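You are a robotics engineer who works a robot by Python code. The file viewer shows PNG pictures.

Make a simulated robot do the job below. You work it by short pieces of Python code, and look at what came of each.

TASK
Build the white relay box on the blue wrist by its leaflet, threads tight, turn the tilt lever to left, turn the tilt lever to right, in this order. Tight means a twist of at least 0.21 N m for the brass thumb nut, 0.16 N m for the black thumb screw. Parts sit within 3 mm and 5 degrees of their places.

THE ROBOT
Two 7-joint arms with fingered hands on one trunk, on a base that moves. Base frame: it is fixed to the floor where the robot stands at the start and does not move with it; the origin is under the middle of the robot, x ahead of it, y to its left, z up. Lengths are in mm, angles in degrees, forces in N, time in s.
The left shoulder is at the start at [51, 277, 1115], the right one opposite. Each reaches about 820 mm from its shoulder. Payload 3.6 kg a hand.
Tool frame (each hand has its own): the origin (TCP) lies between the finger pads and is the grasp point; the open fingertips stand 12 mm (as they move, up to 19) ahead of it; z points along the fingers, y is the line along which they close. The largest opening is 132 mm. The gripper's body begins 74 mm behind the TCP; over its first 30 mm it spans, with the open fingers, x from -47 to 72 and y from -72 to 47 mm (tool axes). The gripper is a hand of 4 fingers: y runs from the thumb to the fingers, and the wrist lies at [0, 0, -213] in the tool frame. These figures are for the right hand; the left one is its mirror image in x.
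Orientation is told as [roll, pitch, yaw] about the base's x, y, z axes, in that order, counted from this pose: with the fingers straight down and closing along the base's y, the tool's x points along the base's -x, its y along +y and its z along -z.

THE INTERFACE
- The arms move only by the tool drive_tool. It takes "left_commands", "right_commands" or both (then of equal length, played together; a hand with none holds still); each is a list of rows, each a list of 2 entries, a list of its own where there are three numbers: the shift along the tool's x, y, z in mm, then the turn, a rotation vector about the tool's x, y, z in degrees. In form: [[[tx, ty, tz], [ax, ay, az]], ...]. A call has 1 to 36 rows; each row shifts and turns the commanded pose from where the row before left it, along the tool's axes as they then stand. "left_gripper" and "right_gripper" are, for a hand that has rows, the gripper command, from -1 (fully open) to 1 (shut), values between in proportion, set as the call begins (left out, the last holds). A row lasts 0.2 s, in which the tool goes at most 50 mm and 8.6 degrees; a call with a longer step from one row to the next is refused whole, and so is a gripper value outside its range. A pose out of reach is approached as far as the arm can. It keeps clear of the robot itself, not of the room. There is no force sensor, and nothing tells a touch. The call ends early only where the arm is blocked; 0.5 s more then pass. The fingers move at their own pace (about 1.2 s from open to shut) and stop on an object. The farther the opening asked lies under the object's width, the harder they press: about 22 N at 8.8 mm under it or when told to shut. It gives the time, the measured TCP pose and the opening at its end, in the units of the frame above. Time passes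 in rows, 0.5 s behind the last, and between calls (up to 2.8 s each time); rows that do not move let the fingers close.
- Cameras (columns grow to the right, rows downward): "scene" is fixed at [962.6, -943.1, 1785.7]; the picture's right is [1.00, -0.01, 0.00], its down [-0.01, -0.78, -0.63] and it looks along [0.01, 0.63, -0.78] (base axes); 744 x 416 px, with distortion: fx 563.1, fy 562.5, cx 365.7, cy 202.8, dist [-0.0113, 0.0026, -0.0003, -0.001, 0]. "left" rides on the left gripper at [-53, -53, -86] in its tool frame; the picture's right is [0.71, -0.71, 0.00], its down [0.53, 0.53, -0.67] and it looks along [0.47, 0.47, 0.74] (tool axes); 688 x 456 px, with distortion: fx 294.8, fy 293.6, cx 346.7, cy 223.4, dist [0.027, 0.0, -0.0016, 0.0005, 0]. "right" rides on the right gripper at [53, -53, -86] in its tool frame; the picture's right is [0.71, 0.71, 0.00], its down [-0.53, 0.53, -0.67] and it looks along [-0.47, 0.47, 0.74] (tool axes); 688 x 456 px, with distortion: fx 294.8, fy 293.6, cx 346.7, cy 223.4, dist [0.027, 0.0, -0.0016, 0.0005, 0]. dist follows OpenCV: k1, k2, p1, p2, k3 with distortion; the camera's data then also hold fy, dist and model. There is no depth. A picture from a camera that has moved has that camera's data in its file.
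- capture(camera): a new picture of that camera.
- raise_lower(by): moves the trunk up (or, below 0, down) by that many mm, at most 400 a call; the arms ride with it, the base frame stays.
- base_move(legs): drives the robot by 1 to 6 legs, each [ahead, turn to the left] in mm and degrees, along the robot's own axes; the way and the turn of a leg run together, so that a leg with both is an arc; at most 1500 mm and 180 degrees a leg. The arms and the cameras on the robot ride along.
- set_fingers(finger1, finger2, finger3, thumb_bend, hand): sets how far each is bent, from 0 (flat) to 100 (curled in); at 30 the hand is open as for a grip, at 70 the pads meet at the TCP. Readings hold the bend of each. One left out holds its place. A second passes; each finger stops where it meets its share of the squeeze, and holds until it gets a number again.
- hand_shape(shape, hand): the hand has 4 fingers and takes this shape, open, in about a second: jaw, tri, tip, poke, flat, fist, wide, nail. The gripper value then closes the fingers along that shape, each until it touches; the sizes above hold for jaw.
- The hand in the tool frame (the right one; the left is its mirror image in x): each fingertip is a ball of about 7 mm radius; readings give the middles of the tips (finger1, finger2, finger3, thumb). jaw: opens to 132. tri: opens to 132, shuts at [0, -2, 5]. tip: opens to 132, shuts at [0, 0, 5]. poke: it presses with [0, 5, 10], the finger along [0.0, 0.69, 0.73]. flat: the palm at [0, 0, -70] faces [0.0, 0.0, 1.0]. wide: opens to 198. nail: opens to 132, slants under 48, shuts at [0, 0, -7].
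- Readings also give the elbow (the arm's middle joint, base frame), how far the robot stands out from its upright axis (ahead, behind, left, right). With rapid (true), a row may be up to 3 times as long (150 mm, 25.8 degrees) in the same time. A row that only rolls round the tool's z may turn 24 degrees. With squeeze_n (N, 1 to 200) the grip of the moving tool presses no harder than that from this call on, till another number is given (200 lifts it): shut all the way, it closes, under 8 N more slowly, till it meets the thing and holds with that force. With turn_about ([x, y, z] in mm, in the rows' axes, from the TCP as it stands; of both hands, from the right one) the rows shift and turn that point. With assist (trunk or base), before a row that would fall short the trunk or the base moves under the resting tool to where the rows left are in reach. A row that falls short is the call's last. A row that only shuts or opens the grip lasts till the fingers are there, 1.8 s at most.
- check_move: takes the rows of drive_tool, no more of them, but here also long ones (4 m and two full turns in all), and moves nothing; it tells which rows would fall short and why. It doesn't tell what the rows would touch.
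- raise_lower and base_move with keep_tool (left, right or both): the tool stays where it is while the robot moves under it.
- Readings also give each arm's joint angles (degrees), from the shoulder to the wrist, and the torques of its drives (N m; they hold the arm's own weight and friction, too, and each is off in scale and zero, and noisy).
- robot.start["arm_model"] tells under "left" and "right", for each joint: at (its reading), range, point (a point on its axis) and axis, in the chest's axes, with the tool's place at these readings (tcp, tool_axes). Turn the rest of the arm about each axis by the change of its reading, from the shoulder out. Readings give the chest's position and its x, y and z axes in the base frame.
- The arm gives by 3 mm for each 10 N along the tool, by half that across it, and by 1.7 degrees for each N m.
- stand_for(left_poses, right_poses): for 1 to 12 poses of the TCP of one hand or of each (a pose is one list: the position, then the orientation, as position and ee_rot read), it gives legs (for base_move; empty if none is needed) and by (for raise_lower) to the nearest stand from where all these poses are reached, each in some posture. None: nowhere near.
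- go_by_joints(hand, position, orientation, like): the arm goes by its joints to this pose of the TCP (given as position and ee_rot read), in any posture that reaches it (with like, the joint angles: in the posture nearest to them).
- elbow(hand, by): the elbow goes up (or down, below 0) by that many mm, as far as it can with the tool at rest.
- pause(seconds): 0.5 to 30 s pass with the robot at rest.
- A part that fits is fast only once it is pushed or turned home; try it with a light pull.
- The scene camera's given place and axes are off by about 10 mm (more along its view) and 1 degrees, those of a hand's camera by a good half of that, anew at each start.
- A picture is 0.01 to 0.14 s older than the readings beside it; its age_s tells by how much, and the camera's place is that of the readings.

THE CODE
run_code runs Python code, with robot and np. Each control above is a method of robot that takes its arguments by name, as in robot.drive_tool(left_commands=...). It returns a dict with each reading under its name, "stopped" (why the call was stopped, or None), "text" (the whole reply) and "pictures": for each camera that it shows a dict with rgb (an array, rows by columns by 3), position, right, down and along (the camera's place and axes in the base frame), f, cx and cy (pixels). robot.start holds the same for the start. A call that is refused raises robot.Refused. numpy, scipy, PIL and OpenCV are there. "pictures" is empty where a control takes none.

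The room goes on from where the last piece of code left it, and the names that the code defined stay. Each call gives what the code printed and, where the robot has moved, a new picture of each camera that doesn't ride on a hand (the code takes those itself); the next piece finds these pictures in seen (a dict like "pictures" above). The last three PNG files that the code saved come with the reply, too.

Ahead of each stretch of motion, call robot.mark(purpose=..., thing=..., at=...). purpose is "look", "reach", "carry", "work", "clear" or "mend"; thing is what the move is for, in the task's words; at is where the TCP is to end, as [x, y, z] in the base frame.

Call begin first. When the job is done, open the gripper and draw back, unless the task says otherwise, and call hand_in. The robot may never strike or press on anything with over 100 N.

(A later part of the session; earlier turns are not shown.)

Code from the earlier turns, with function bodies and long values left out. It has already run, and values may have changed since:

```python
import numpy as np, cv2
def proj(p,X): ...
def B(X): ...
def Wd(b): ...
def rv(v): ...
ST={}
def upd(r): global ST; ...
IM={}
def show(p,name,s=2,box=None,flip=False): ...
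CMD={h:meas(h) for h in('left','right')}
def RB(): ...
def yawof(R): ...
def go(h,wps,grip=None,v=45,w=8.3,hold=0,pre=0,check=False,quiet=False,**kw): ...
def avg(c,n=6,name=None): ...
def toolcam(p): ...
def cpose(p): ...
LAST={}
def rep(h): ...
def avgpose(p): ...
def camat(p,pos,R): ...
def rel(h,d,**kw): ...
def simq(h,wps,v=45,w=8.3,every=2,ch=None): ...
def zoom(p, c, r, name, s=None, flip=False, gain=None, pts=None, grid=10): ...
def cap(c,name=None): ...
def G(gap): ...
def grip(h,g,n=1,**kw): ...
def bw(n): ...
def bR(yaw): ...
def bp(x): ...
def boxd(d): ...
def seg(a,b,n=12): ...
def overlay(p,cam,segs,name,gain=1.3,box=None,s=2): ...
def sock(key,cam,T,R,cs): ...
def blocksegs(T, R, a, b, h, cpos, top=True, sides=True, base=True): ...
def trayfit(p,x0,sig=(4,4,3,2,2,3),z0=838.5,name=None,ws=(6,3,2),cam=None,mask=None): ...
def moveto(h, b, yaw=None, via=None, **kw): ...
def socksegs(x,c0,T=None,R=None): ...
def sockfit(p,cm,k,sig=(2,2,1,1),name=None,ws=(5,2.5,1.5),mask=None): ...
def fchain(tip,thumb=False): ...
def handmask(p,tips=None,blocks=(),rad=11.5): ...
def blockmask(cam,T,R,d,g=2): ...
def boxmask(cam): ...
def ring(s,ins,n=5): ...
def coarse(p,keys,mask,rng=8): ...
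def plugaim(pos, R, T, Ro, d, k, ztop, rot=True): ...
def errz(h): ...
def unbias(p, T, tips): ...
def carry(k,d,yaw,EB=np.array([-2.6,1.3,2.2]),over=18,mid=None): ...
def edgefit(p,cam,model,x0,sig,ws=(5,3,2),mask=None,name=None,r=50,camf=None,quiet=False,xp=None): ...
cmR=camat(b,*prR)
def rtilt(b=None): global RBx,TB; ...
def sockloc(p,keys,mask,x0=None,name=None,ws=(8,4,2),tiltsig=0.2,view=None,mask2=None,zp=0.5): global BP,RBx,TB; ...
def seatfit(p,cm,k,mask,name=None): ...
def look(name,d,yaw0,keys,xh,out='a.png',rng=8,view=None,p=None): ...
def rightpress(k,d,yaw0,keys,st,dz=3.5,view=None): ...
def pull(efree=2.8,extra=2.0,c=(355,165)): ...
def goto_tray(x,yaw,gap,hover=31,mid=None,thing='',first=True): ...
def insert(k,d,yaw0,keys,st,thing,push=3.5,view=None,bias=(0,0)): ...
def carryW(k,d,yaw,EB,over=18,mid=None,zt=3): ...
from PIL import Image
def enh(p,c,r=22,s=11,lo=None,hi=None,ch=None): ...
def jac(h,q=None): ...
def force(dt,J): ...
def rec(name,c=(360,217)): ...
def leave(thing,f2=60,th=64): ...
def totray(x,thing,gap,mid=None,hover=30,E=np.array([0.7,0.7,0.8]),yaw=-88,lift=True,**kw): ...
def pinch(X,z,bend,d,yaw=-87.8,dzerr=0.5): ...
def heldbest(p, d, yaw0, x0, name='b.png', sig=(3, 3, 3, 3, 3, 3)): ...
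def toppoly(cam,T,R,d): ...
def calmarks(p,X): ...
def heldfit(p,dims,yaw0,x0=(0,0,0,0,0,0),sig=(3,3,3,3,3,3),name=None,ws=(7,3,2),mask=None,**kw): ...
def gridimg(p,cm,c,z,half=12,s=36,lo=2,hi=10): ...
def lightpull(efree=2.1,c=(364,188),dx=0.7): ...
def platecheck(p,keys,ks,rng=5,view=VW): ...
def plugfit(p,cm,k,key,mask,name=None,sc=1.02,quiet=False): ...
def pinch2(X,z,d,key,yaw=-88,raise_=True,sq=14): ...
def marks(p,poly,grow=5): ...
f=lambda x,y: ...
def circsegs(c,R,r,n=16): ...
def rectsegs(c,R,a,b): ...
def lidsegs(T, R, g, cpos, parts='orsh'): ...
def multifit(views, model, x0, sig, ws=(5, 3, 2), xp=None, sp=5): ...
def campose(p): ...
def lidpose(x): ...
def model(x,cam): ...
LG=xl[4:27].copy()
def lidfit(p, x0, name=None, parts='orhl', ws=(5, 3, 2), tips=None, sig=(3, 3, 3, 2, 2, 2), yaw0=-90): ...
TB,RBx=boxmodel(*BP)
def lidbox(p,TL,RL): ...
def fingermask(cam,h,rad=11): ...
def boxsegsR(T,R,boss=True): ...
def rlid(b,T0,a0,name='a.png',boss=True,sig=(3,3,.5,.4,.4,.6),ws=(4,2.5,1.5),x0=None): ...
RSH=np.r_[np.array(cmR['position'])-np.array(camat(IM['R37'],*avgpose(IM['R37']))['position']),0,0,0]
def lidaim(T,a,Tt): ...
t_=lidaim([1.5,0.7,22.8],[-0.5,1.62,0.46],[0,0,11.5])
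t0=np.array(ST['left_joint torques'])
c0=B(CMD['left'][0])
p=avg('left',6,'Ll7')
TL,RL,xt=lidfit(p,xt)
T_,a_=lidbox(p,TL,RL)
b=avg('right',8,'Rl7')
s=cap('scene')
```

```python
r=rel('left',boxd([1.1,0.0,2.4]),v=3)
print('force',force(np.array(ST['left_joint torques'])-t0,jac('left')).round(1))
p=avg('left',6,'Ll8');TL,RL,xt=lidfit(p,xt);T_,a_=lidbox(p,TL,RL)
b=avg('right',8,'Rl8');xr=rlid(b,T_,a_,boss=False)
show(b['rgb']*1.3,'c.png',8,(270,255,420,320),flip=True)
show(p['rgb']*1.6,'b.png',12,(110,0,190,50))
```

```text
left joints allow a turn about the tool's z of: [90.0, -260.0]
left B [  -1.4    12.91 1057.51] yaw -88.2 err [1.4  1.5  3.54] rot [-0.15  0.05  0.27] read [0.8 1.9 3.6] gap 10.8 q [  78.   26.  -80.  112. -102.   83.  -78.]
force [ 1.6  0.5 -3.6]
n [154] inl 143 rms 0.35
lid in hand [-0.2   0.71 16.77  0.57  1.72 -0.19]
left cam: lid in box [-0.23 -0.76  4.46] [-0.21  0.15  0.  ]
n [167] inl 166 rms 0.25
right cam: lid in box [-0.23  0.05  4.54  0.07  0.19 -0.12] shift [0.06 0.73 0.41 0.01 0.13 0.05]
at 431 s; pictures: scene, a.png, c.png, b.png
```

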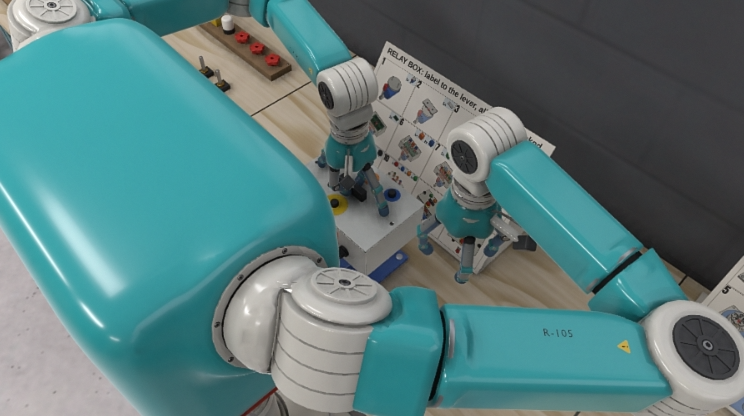

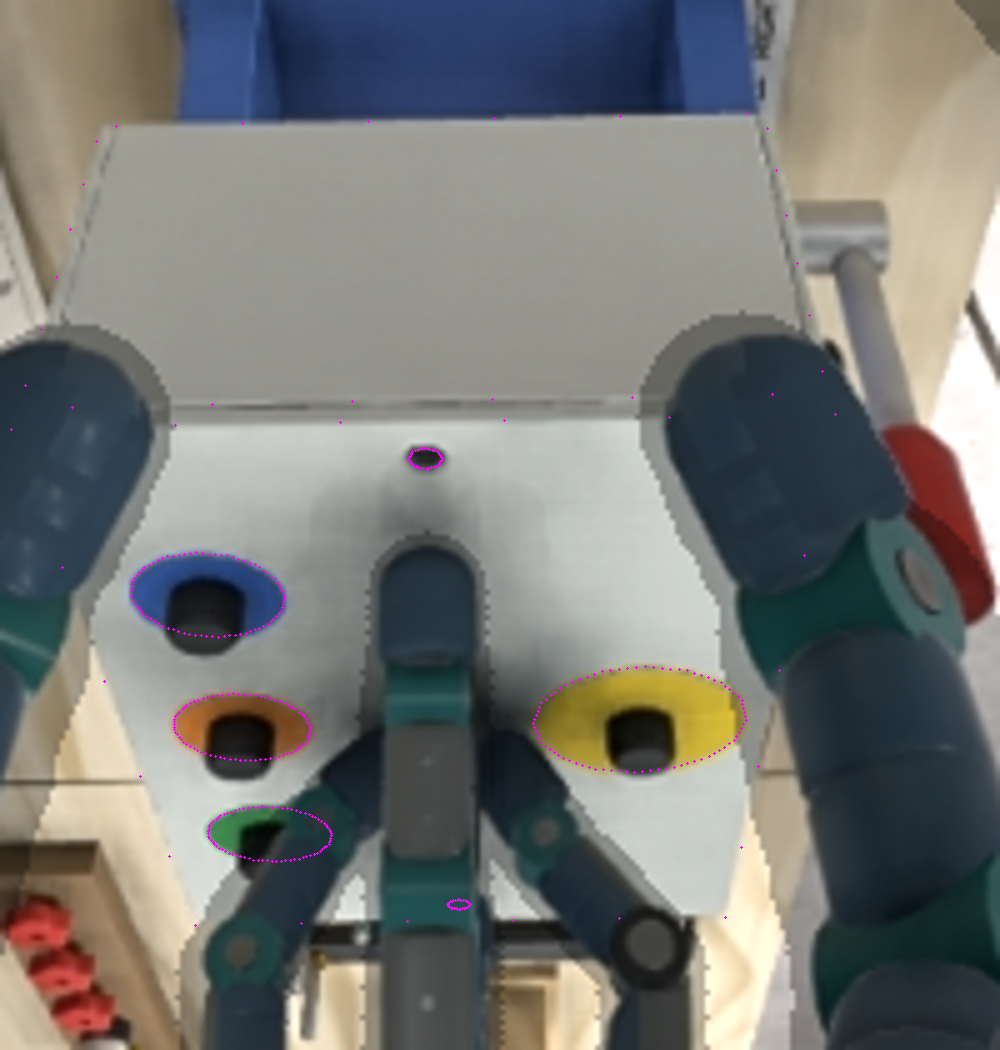

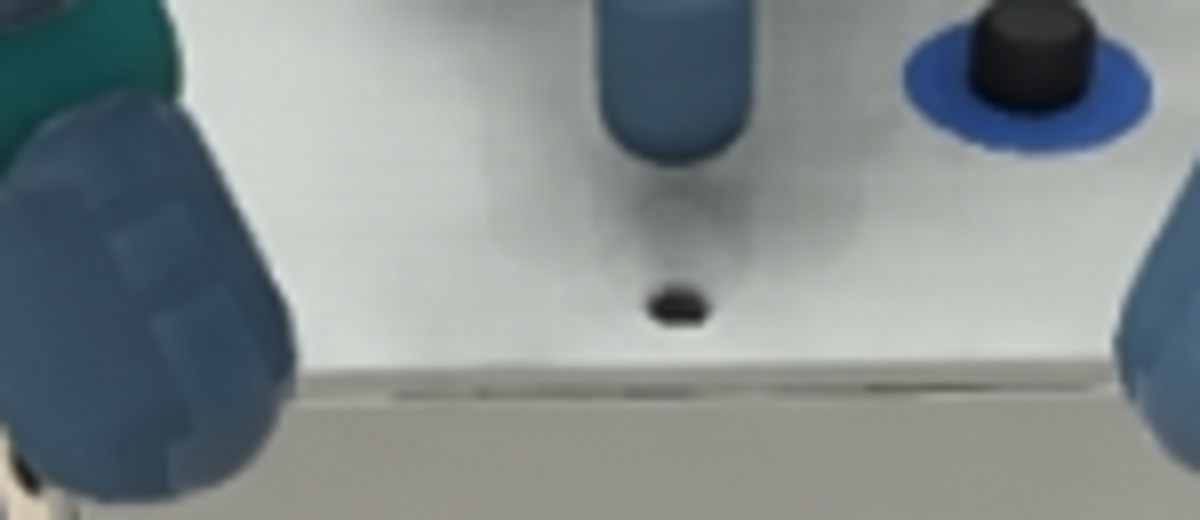

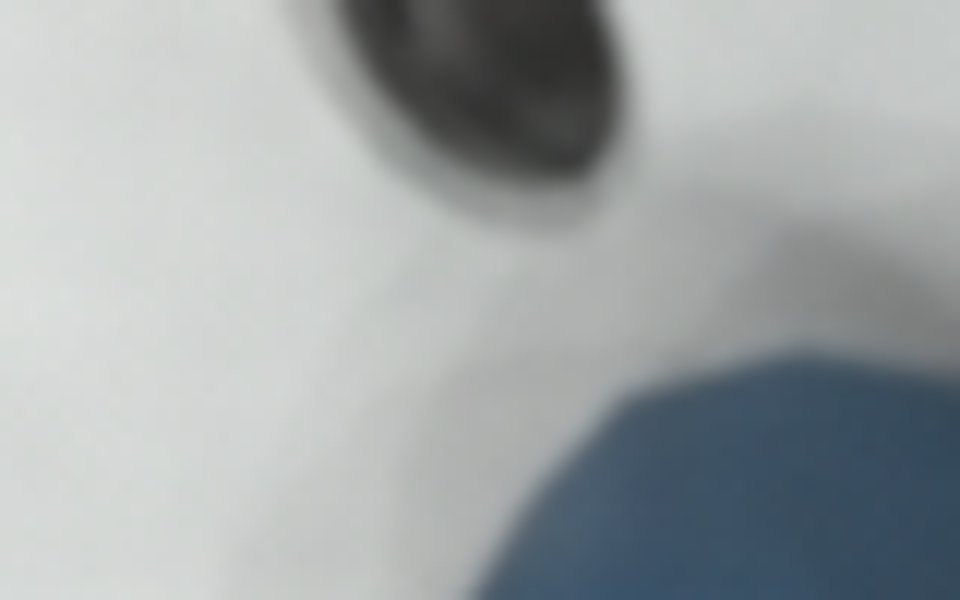

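```python
robot.mark(purpose='work',thing='lid',at=[float(v) for v in bw([0,0,20])])
b0=avg('right',16,'Rl8')
r=rel('left',boxd([-0.9,0.0,-8.5]),v=3)
print('force',force(np.array(ST['left_joint torques'])-t0,jac('left')).round(1),ST['left_fingertips'])
p=avg('left',6,'Ll9');TL,RL,xt=lidfit(p,xt);T_,a_=lidbox(p,TL,RL)
b1=avg('right',16,'Rl9')
def strip(b): return cv2.resize(np.asarray(b['rgb'],np.float32)[260:290,280:385][::-1,::-1]*1.3,None,fx=12,fy=12,interpolation=cv2.INTER_CUBIC).clip(0,255).astype(np.uint8)
Image.fromarray(np.vstack([strip(b0),strip(b1)])).save('c.png')
def prof(b): return np.asarray(b['rgb'],np.float32)[264:280,325:345].mean((1,2)).round()
print(prof(b0));print(prof(b1))
```

```text
left joints allow a turn about the tool's z of: [90.0, -260.0]
left B [  -1.38   13.13 1054.65] yaw -88.3 err [2.31 1.75 9.18] rot [ 0.15 -0.2   0.27] read [1.8 2.8 9.3] gap 11.8 q [  78.   26.  -80.  112. -102.   83.  -78.]
force [  2.3   0.8 -21.1] [[-76.3, 0.3, 3.8], [-0.1, 11.4, 4.0], [75.3, -0.4, 3.8], [-0.6, -9.9, 4.3]]
n [148] inl 137 rms 0.36
lid in hand [-0.19  1.02 15.    0.74  2.02 -0.23]
left cam: lid in box [-0.19 -0.17  3.38] [-0.09  0.19  0.04]
[109. 109. 108. 108. 109. 114.  93.  94. 107. 110. 136. 155. 153. 152. 151. 129.]
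[111. 111. 110. 110. 110. 114. 106. 102. 106. 118. 148. 157. 154. 154. 146. 117.]
at 432 s; pictures: scene, c.png
```

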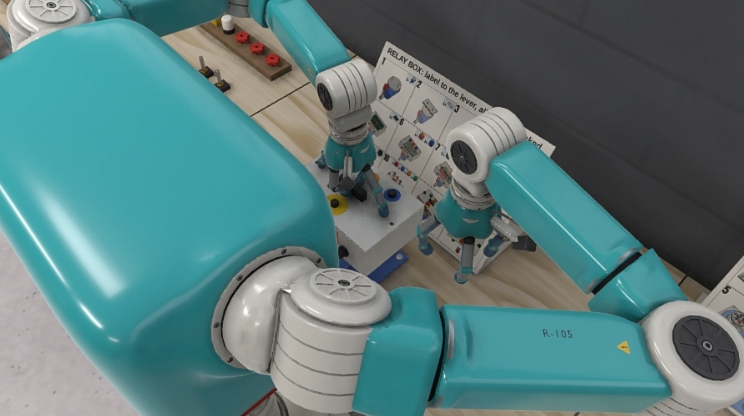

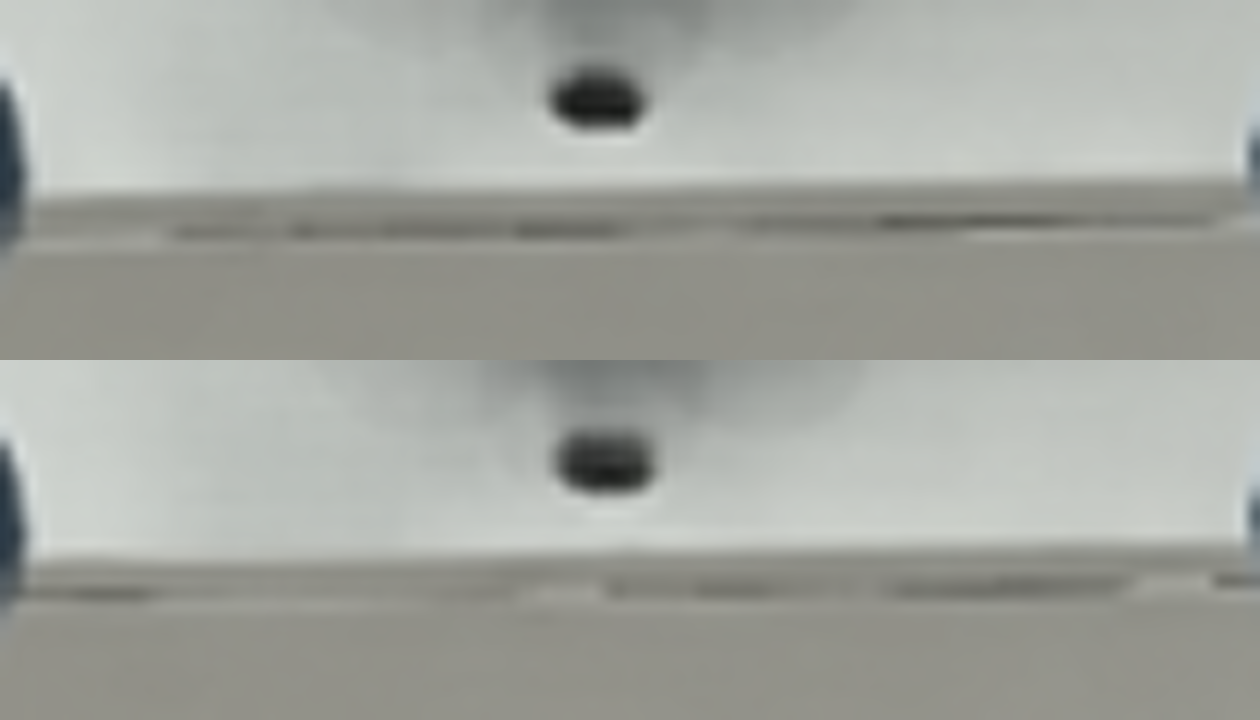

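```python
print(ST["left joints allow a turn about the tool's z of"])
for k in('L45','L46','L44','L43','L42','L41','L40','L39','L38'):
    print(k,B(cpose(IM[k])[0]).round(),round(yawof(cpose(IM[k])[1])))
```

```text
[90.0, -260.0]
L45 [ -50.   44. 1046.] 92
L46 [ -50.   44. 1046.] 92
L44 [  49.   47. 1047.] 92
L43 [-381.  -10.  901.] 92
L42 [  -2.   43. 1069.] 92
L41 [  -0.   44. 1032.] 92
L40 [  -2.   45. 1031.] 92
L39 [  -0.   45. 1029.] 92
L38 [   1.   43. 1032.] 92
at 432 s; pictures: none, as the robot has not moved
```

```python
robot.mark(purpose='clear',thing='lid',at=[float(v) for v in bw([0,0,65])])
c0=B(CMD['left'][0])
r=go('left',[(c0+boxd([0.8,0,9.5]),None,6)],quiet=True)
r=go('left',[(c0+boxd([0.8,0,10]),None,6),(c0+boxd([0.8,0,22]),None,12),(c0+[-10,0,58],None,38)],grip=G(24),pre=1)
robot.mark(purpose='reach',thing='black thumb screw',at=[float(v) for v in Wd((-284.4,-59.8,850))])
r=upd(robot.hand_shape(shape='jaw',hand='left'));print(ST['left_fingertips'])
p=avg('left',6,'Ll10');show(p['rgb']*1.2,'a.png',2);IM['tips10']=ST['left_fingertips']
W_=[((-110,20,1105),-40),((-225,20,1080),20),((-280,-10,1000),85),((-286,-56,925),125),((-286,-61,880),135,30)]
simq('left',W_,w=17,every=1)
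```

```text
left joints allow a turn about the tool's z of: [90.0, -260.0]
left joints allow a turn about the tool's z of: [90.0, -250.0]
left B [ -12.86   12.65 1106.68] yaw -88.3 err [0.82 1.27 3.21] rot [-0.06 -0.01  0.26] read [0.9 1.4 3.1] gap 24.6 q [ 82.  30. -75. 115. -96.  86. -77.]
[[-72.0, -0.1, 5.7], [-0.3, 71.7, 5.9], [71.4, -0.1, 6.5], [-0.1, -71.5, 5.0]]
1 [ -46.   14. 1104.] [ 80.  35. -75. 119. -96.  87. -63.] 0.0 [-339.   29. 1330.] 364
2 [ -78.   17. 1104.] [ 78.  41. -74. 122. -96.  88. -50.] 0.0 [-369.   19. 1330.] 371
3 [-110.   20. 1105.] [ 76.  46. -73. 125. -95.  88. -37.] 0.0 [-399.    6. 1332.] 377
4 [-139.   20. 1099.] [ 74.  51. -73. 127. -96.  87. -25.] 0.0 [-426.  -10. 1330.] 377
5 [-168.   20. 1092.] [ 71.  57. -72. 129. -97.  86. -14.] 0.0 [-452.  -28. 1329.] 373
6 [-196.   20. 1086.] [ 68.  62. -72. 131. -98.  85.  -3.] 0.0 [-476.  -49. 1330.] 368
7 [-225.   20. 1080.] [ 65.  67. -71. 131. -99.  83.   7.] 0.0 [-497.  -72. 1332.] 363
8 [-239.   13. 1060.] [  61.   69.  -72.  132. -102.   81.   22.] 0.0 [-507.  -85. 1323.] 358
9 [-253.    5. 1040.] [  57.   71.  -72.  132. -106.   79.   37.] 0.0 [-516.  -99. 1314.] 355
10 [-266.   -3. 1020.] [  53.   72.  -72.  132. -109.   77.   51.] 0.0 [-524. -113. 1305.] 353
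11 [-280.  -10. 1000.] [  48.   73.  -72.  132. -113.   75.   66.] 0.0 [-531. -127. 1297.] 353
12 [-282.  -25.  975.] [  44.   73.  -73.  132. -118.   74.   80.] 0.0 [-533. -137. 1281.] 360
13 [-284.  -41.  950.] [  39.   71.  -73.  132. -123.   73.   94.] 0.0 [-534. -148. 1263.] 368
14 [-286.  -56.  925.] [  33.   70.  -73.  131. -129.   72.  107.] 0.0 [-534. -161. 1245.] 378
15 [-286.  -58.  902.] [  31.   68.  -73.  128. -132.   71.  111.] 0.0 [-530. -165. 1229.] 378
16 [-286.  -61.  880.] [  28.   65.  -73.  124. -134.   69.  115.] 0.0 [-525. -170. 1214.] 379
at 436 s; pictures: scene, a.png
```

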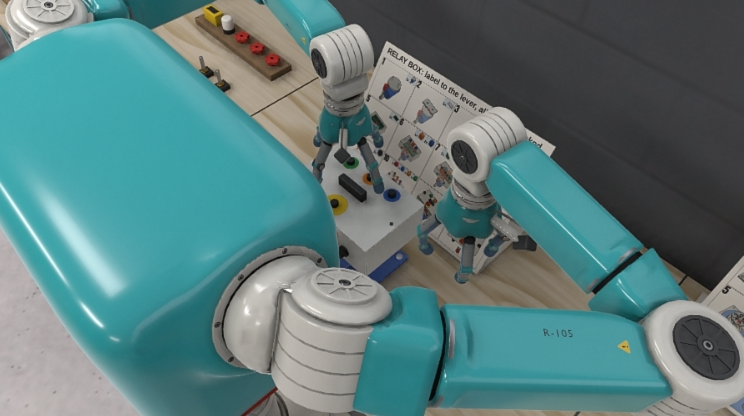

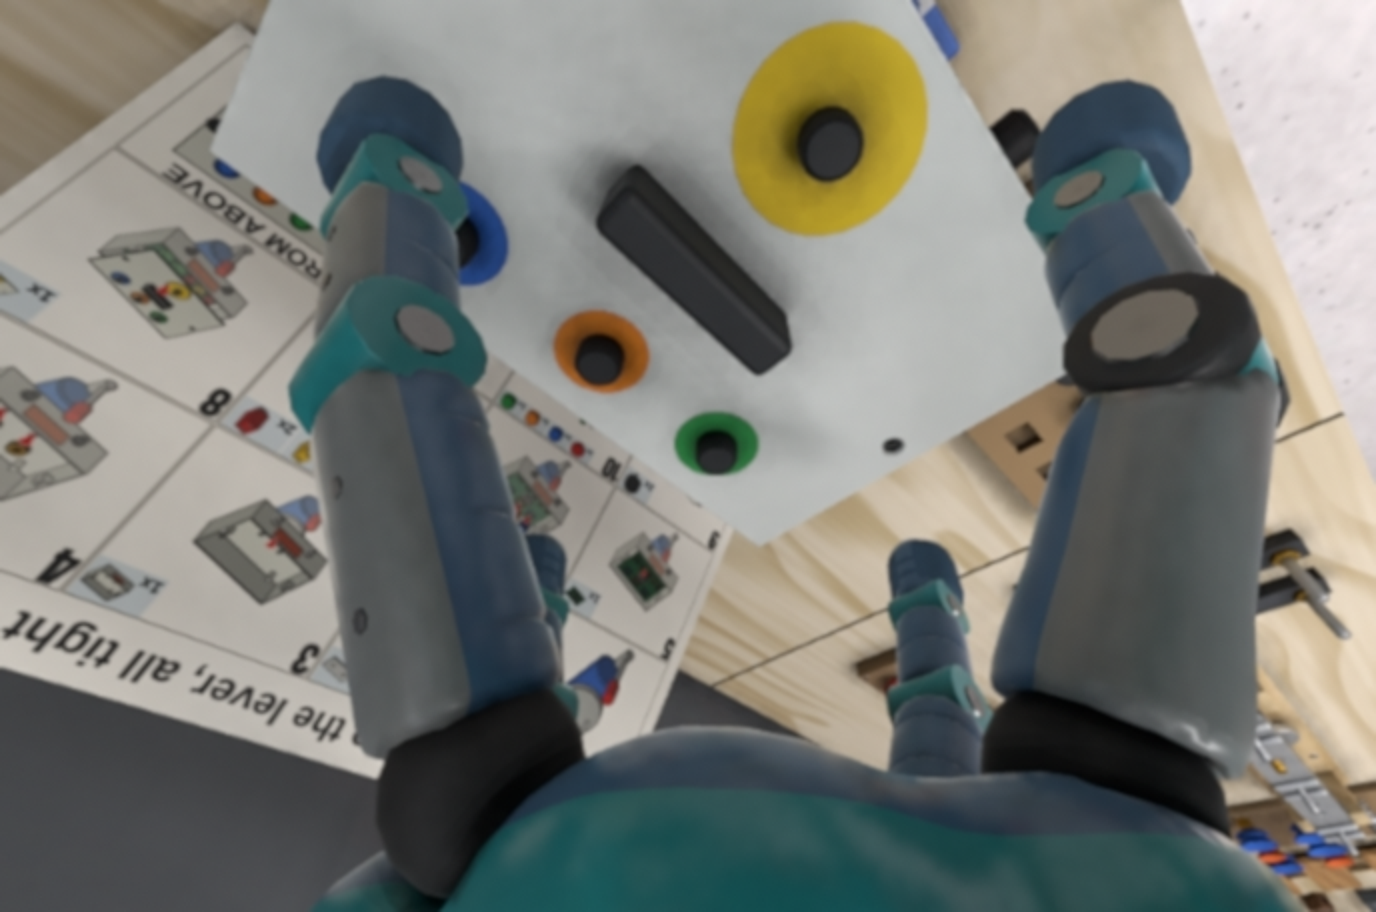

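```python
r=go('left',W_,w=17,rapid=True,grip=G(41))
p=avg('left',6,'Ls1');show(p['rgb']*1.4,'a.png',2);print(ST['left_fingertips']);show(p['rgb']*1.8,'b.png',8,(300,100,430,230))
```

```text
left joints allow a turn about the tool's z of: [340.0, -110.0]
left B [-285.82  -60.57  882.45] yaw 135.3 err [0.18 0.43 2.45] rot [-0.21 -0.04  0.3 ] read [1.3 0.4 2.6] gap 42.2 q [  27.   65.  -71.  124. -134.   70.  115.]
[[-26.8, 0.6, 5.1], [-0.3, 27.0, 4.7], [26.8, -0.2, 5.1], [-0.3, -27.1, 5.2]]
at 439 s; pictures: scene, a.png, b.png
```

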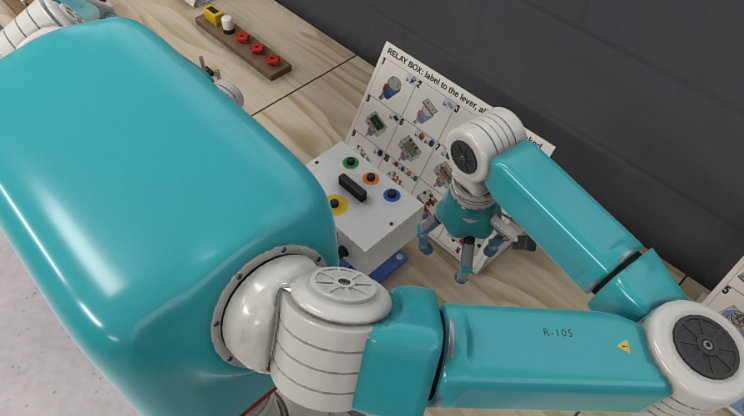

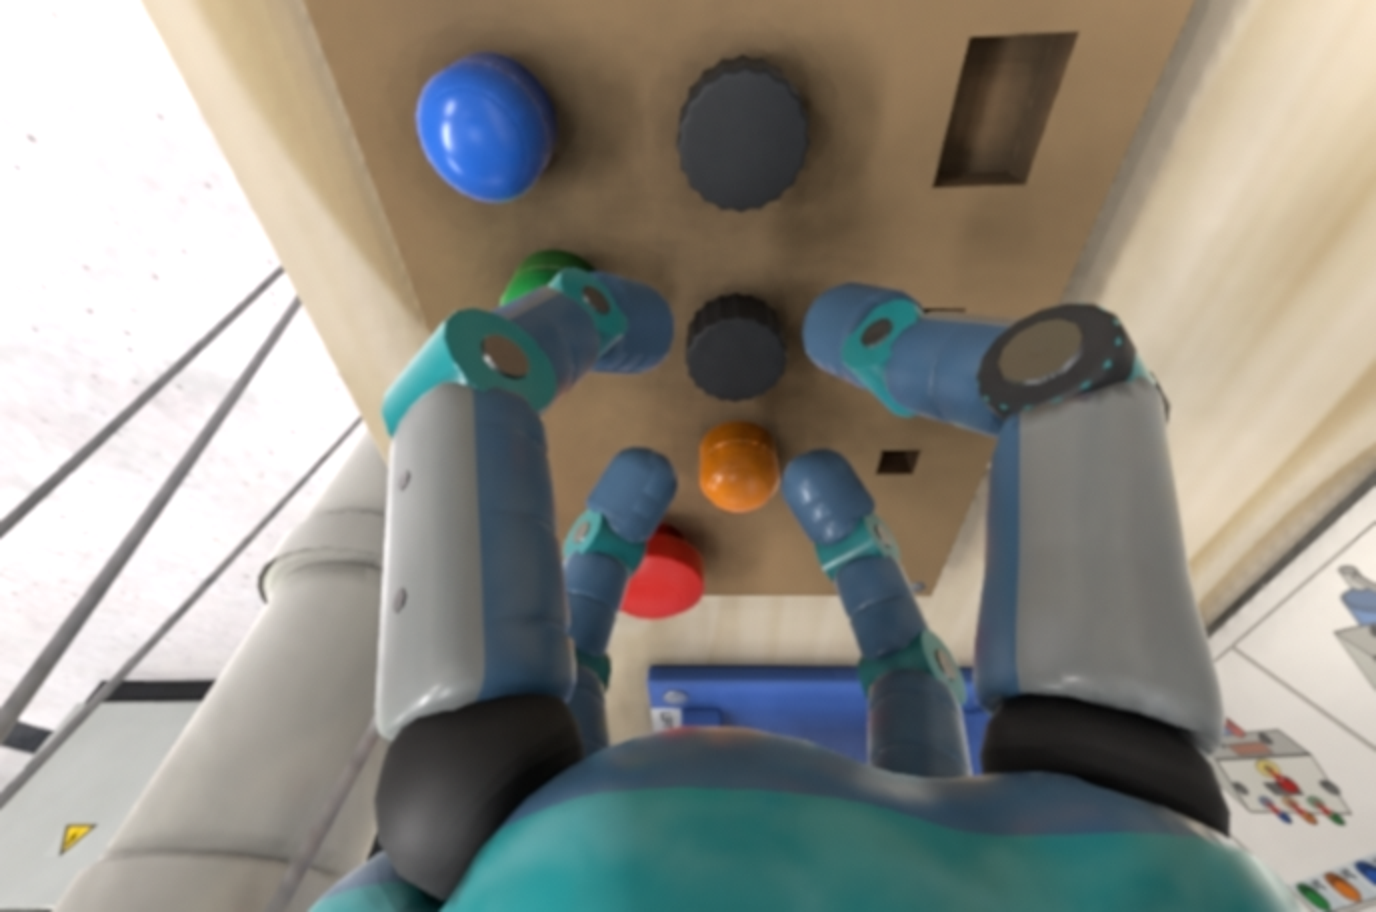

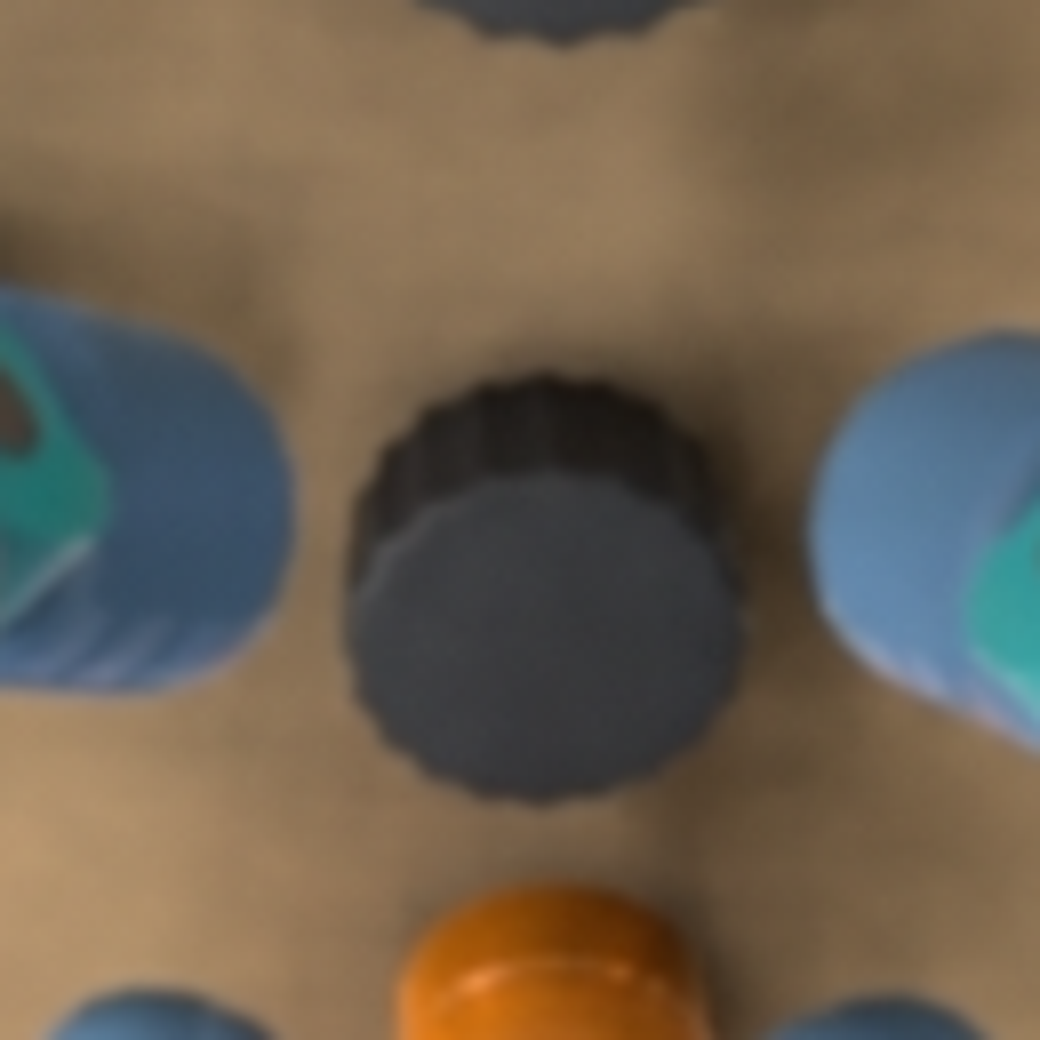

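```python
def cylsegs(T,R,r,h,cpos,n=24,base=True):
    S=circsegs(T,R,r,n);d=R.T@(cpos-T);az=np.arctan2(d[1],d[0]);D=np.hypot(d[0],d[1])
    if base and D>r*1.3:
        w=np.arccos(r/D)*0.9;P=[T+R@[r*np.cos(t),r*np.sin(t),-h] for t in az+np.linspace(-w,w,9)];S+=list(zip(P,P[1:]))
    return S
p=IM['Ls1'];cam=camat(p,*cpose(p));c0=np.array(cam['position']);mk=handmask(p,rad=10)
SC={}
for k,x0 in(('s1',(-284.4,-59.8)),('s2',(-332,-61))):
    md=lambda x,cam_:cylsegs(Wd((x[0],x[1],838.5+x[3])),RB(),x[2],x[3],c0)
    SC[k]=multifit([(p,lambda x:cam,mk)],md,[*x0,12,12 if k=='s1' else SC['s1'][3]],[3,3,2,3 if k=='s1' else .1],ws=(6,3,2),sp=3);print(k,SC[k].round(2))
overlay(p,cam,[seg(a,b,3) for k in SC for a,b in md(SC[k],None)],'a.png',gain=1.7,box=(300,10,440,220),s=5)
q=IM['Lt'];cq=camat(q,*cpose(q));md2=lambda x,cam_:cylsegs(Wd((x[0],x[1],x[3])),RB(),x[2],12,np.array(cam_['position']),base=False)
x=multifit([(p,lambda x:cam,mk),(q,lambda x:cq,None)],md2,[*SC['s2'][:3],850],[3,3,2,4],ws=(5,3,2),sp=3);print('two views',x.round(2))
```

```text
n [62] inl 57 rms 0.29
s1 [-281.76  -58.88   12.22   11.84]
n [65] inl 46 rms 0.45
s2 [-331.54  -60.27   13.06   11.84]
n [56, 17] inl 56 rms 0.47
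two views [-331.2   -60.1    13.29  848.64]
at 439 s; pictures: a.png
```

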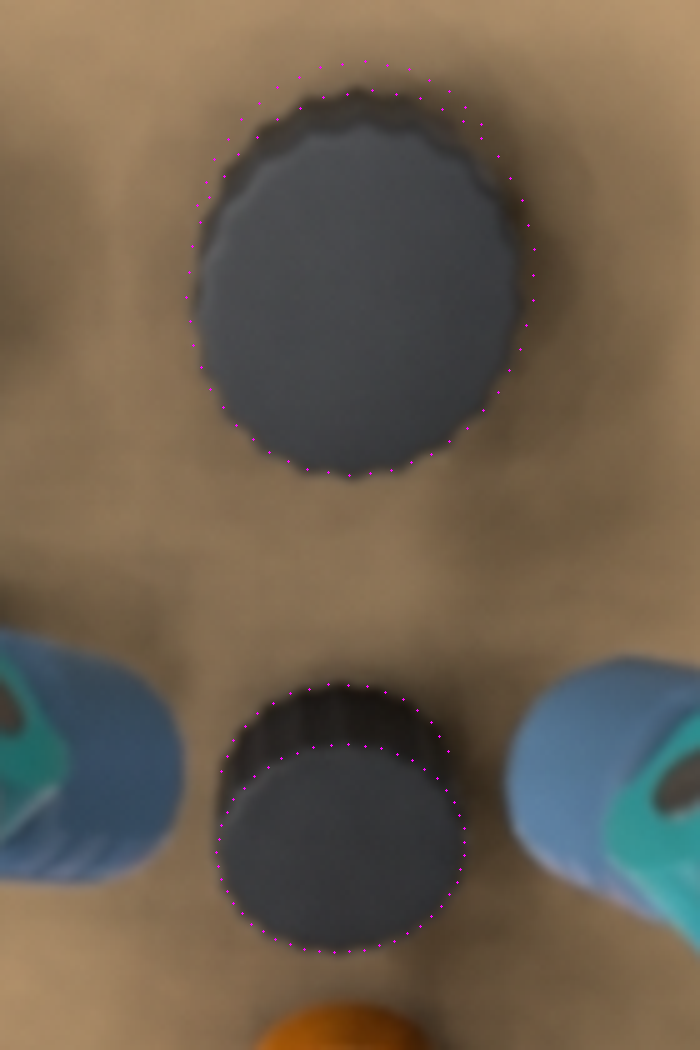

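```python
q2=IM['Lg'];cq2=camat(q2,*cpose(q2))
x=multifit([(p,lambda x:cam,mk),(q,lambda x:cq,None),(q2,lambda x:cq2,None)],md2,[-330.2,-60.3,12.2,850.3],[3,3,.3,4],ws=(2.5,2,1.5),sp=3);print('three views',x.round(2))
overlay(q,cq,[seg(a,b,3) for a,b in md2(x,cq)],'a.png',gain=1.7,box=(130,0,260,60),s=8)
overlay(p,cam,[seg(a,b,3) for a,b in md2(x,cam)],'b.png',gain=1.7,box=(320,15,420,115),s=8)
for z in(849,850.3,852): print(z,multifit([(p,lambda x:cam,mk)],md2,[-281.8,-58.9,12.2,z],[3,3,1,.01],ws=(2.5,2),sp=3).round(2))
```

```text
n [47, 4, 1] inl 52 rms 0.36
three views [-330.45  -60.54   12.1   850.78]
n [46] inl 41 rms 0.32
849 [-280.86  -58.86   12.33  849.  ]
n [46] inl 42 rms 0.33
850.3 [-281.72  -58.96   12.2   850.3 ]
n [46] inl 42 rms 0.33
852 [-282.84  -59.09   12.03  852.  ]
at 439 s; pictures: a.png, b.png
```

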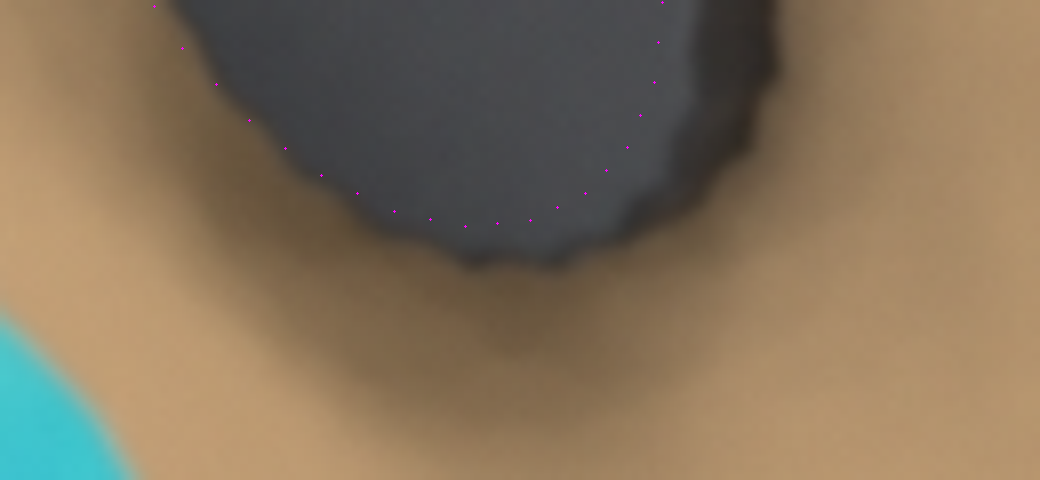

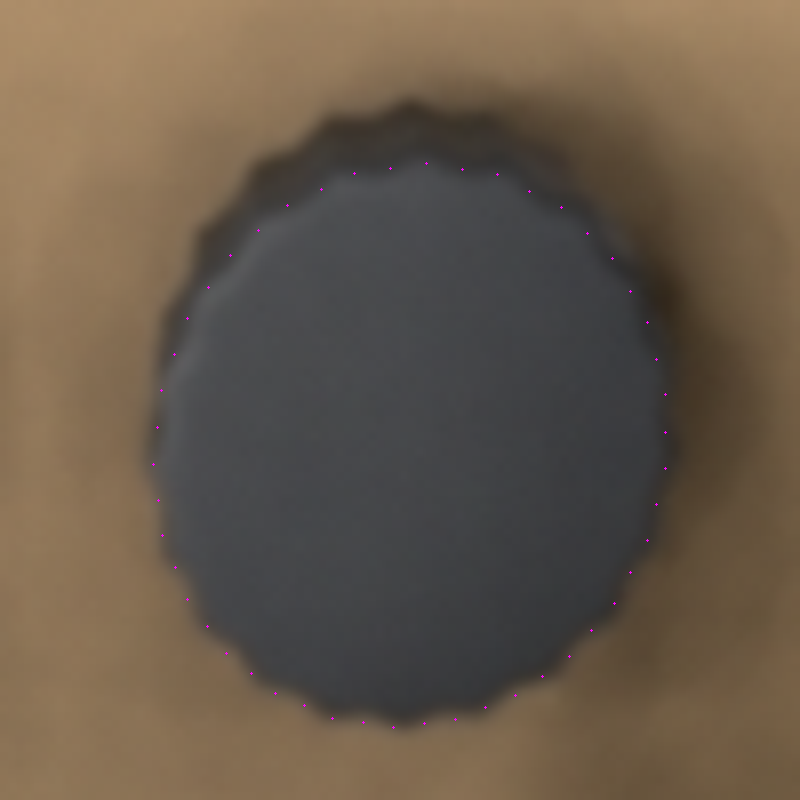

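```python
r=moveto('left',(-282.3,-59.0,852.9),135,v=14)
r=grip('left',G(17.5),squeeze_n=15)
def headfit(p,x0=(0,0,2,0,0),name='b.png',ws=(6,3,2),r=12.3,h=11.9,tips=None,sig=(3,3,2,2,2)):
    tc=toolcam(p);c0=np.array(tc['position']);R00=np.diag([1,-1,-1.]);pose=lambda x:(np.array(x[:3]),rv(np.radians([x[3],x[4],0]))@R00)
    md=lambda x,cam:cylsegs(*pose(x),r,h,c0)
    x=multifit([(p,lambda x:tc,handmask(p,tips,rad=9.5))],md,x0,sig,ws,sp=3);print('head in hand',x.round(2))
    if name:zoom(p,(367,205),55,name,s=8,pts=np.concatenate([proj(tc,seg(a,b,3)) for a,b in md(x,tc)]))
    return (*pose(x),x)
p=avg('left',6,'Ls2');TH,RH_,xs=headfit(p);rep('left')
```

```text
left joints allow a turn about the tool's z of: [340.0, -110.0]
left B [-282.05  -57.98  852.6 ] yaw 134.7 err [0.43 1.45 2.15] rot [-0.14 -0.45  0.02] read [1.2 1.3 1.9] gap 42.2 q [  26.   62.  -74.  119. -137.   67.  114.]
left t 441.8 gap 25.5 [64.0, 66.0, 66.0, 62.0] [[-17.9, -0.2, 3.6], [0.2, 15.1, 5.1], [15.3, 0.0, 3.6], [0.2, -18.2, 4.4]]
n [31] inl 29 rms 0.25
head in hand [1.05 0.55 1.22 0.91 0.03]
b.png px = (312,150) + xy/8
left B [-281.75  -57.77  851.75] yaw 134.7 err [0.73 1.66 1.31] rot [-0.18 -0.3   0.04] read [0.9 1.6 1.9] gap 25.5 q [  26.   62.  -74.  119. -137.   67.  114.]
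at 442 s; pictures: scene, b.png
```

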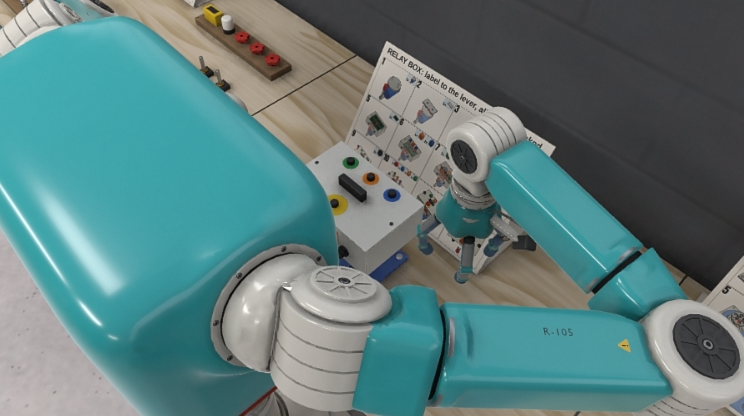

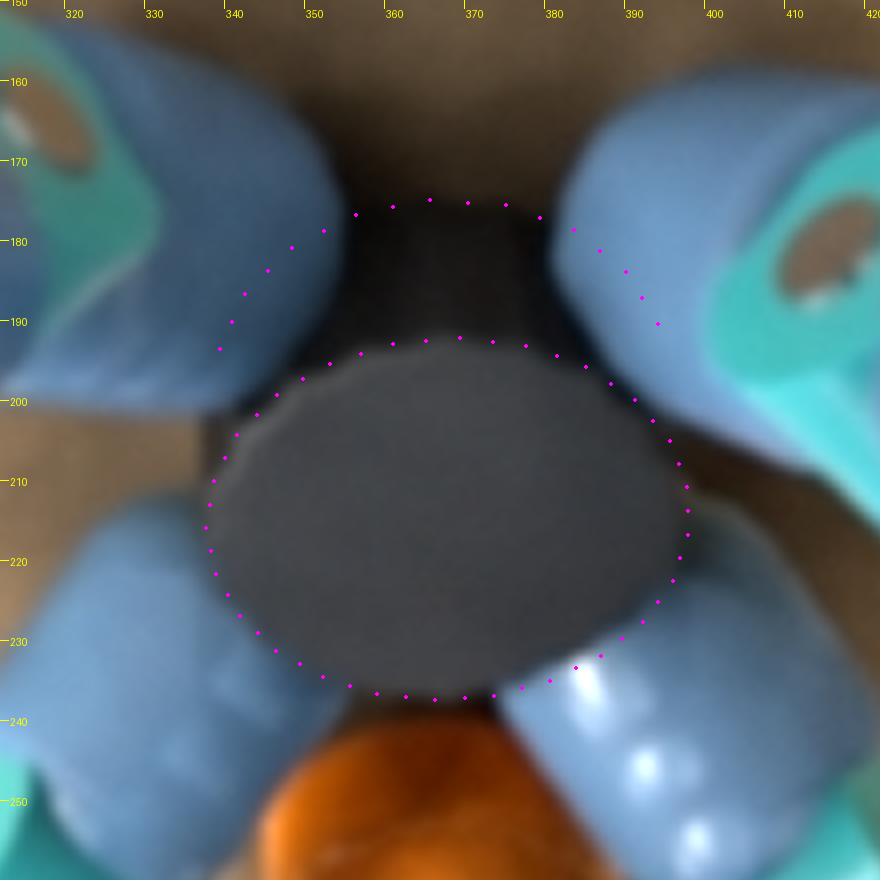

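```python
ZL=3.7
robot.mark(purpose='carry',thing='black thumb screw',at=[float(v) for v in bw([-94.2,0,25])])
c0=B(CMD['left'][0]);tg=bp([-94.2,0,42])-[1.2,1.0,2.6]
W_=[(c0+[0,0,26],CMD['left'][1],9),((-280,-35,950),135,42),((-262,10,1045),135),((-190,16,1098),bR(135)),(tg+[-14,1,22],bR(135)),(tg,bR(135),14)]
simq('left',W_,every=3)
r=go('left',W_)
p=avg('left',8,'Ls3');show(p['rgb']*1.3,'a.png',2);TH,RH_,xs=headfit(p,xs);print(ST['left_fingertips'])
b=avg('right',12,'Rs3');show(b['rgb']*1.3,'c.png',14,(295,335,365,400),flip=True)
```

```text
1 [-282.  -59.  859.] [  27.   62.  -74.  120. -137.   68.  114.] 0.0 [-518. -171. 1199.] 378
4 [-281.  -47.  913.] [  31.   67.  -70.  127. -130.   73.  115.] 0.0 [-527. -161. 1228.] 368
7 [-268.   -5. 1013.] [  43.   70.  -63.  132. -112.   82.  115.] 0.0 [-526. -127. 1275.] 353
10 [-190.   16. 1098.] [  59.   57.  -58.  131. -100.   96.  129.] 0.0 [-471.  -52. 1288.] 378
13 [-103.   10. 1087.] [  64.   40.  -64.  125. -103.   98.  140.] 0.2 [-391.   -4. 1264.] 356
left joints allow a turn about the tool's z of: [310.0, -30.0]
left B [ -95.31   12.39 1078.82] yaw 137.2 err [1.03 3.06 2.69] rot [-0.03 -0.03  0.24] read [1.2 2.6 3.3] gap 25.9 q [  64.   39.  -65.  124. -105.   98.  140.]
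n [24] inl 23 rms 0.35
head in hand [1.99 1.23 2.92 0.56 0.87]
b.png px = (312,150) + xy/8
[[-16.7, -0.2, 3.6], [0.2, 15.1, 5.1], [15.3, 0.0, 3.6], [0.0, -17.5, 3.5]]
at 445 s; pictures: scene, a.png, b.png, c.png
```

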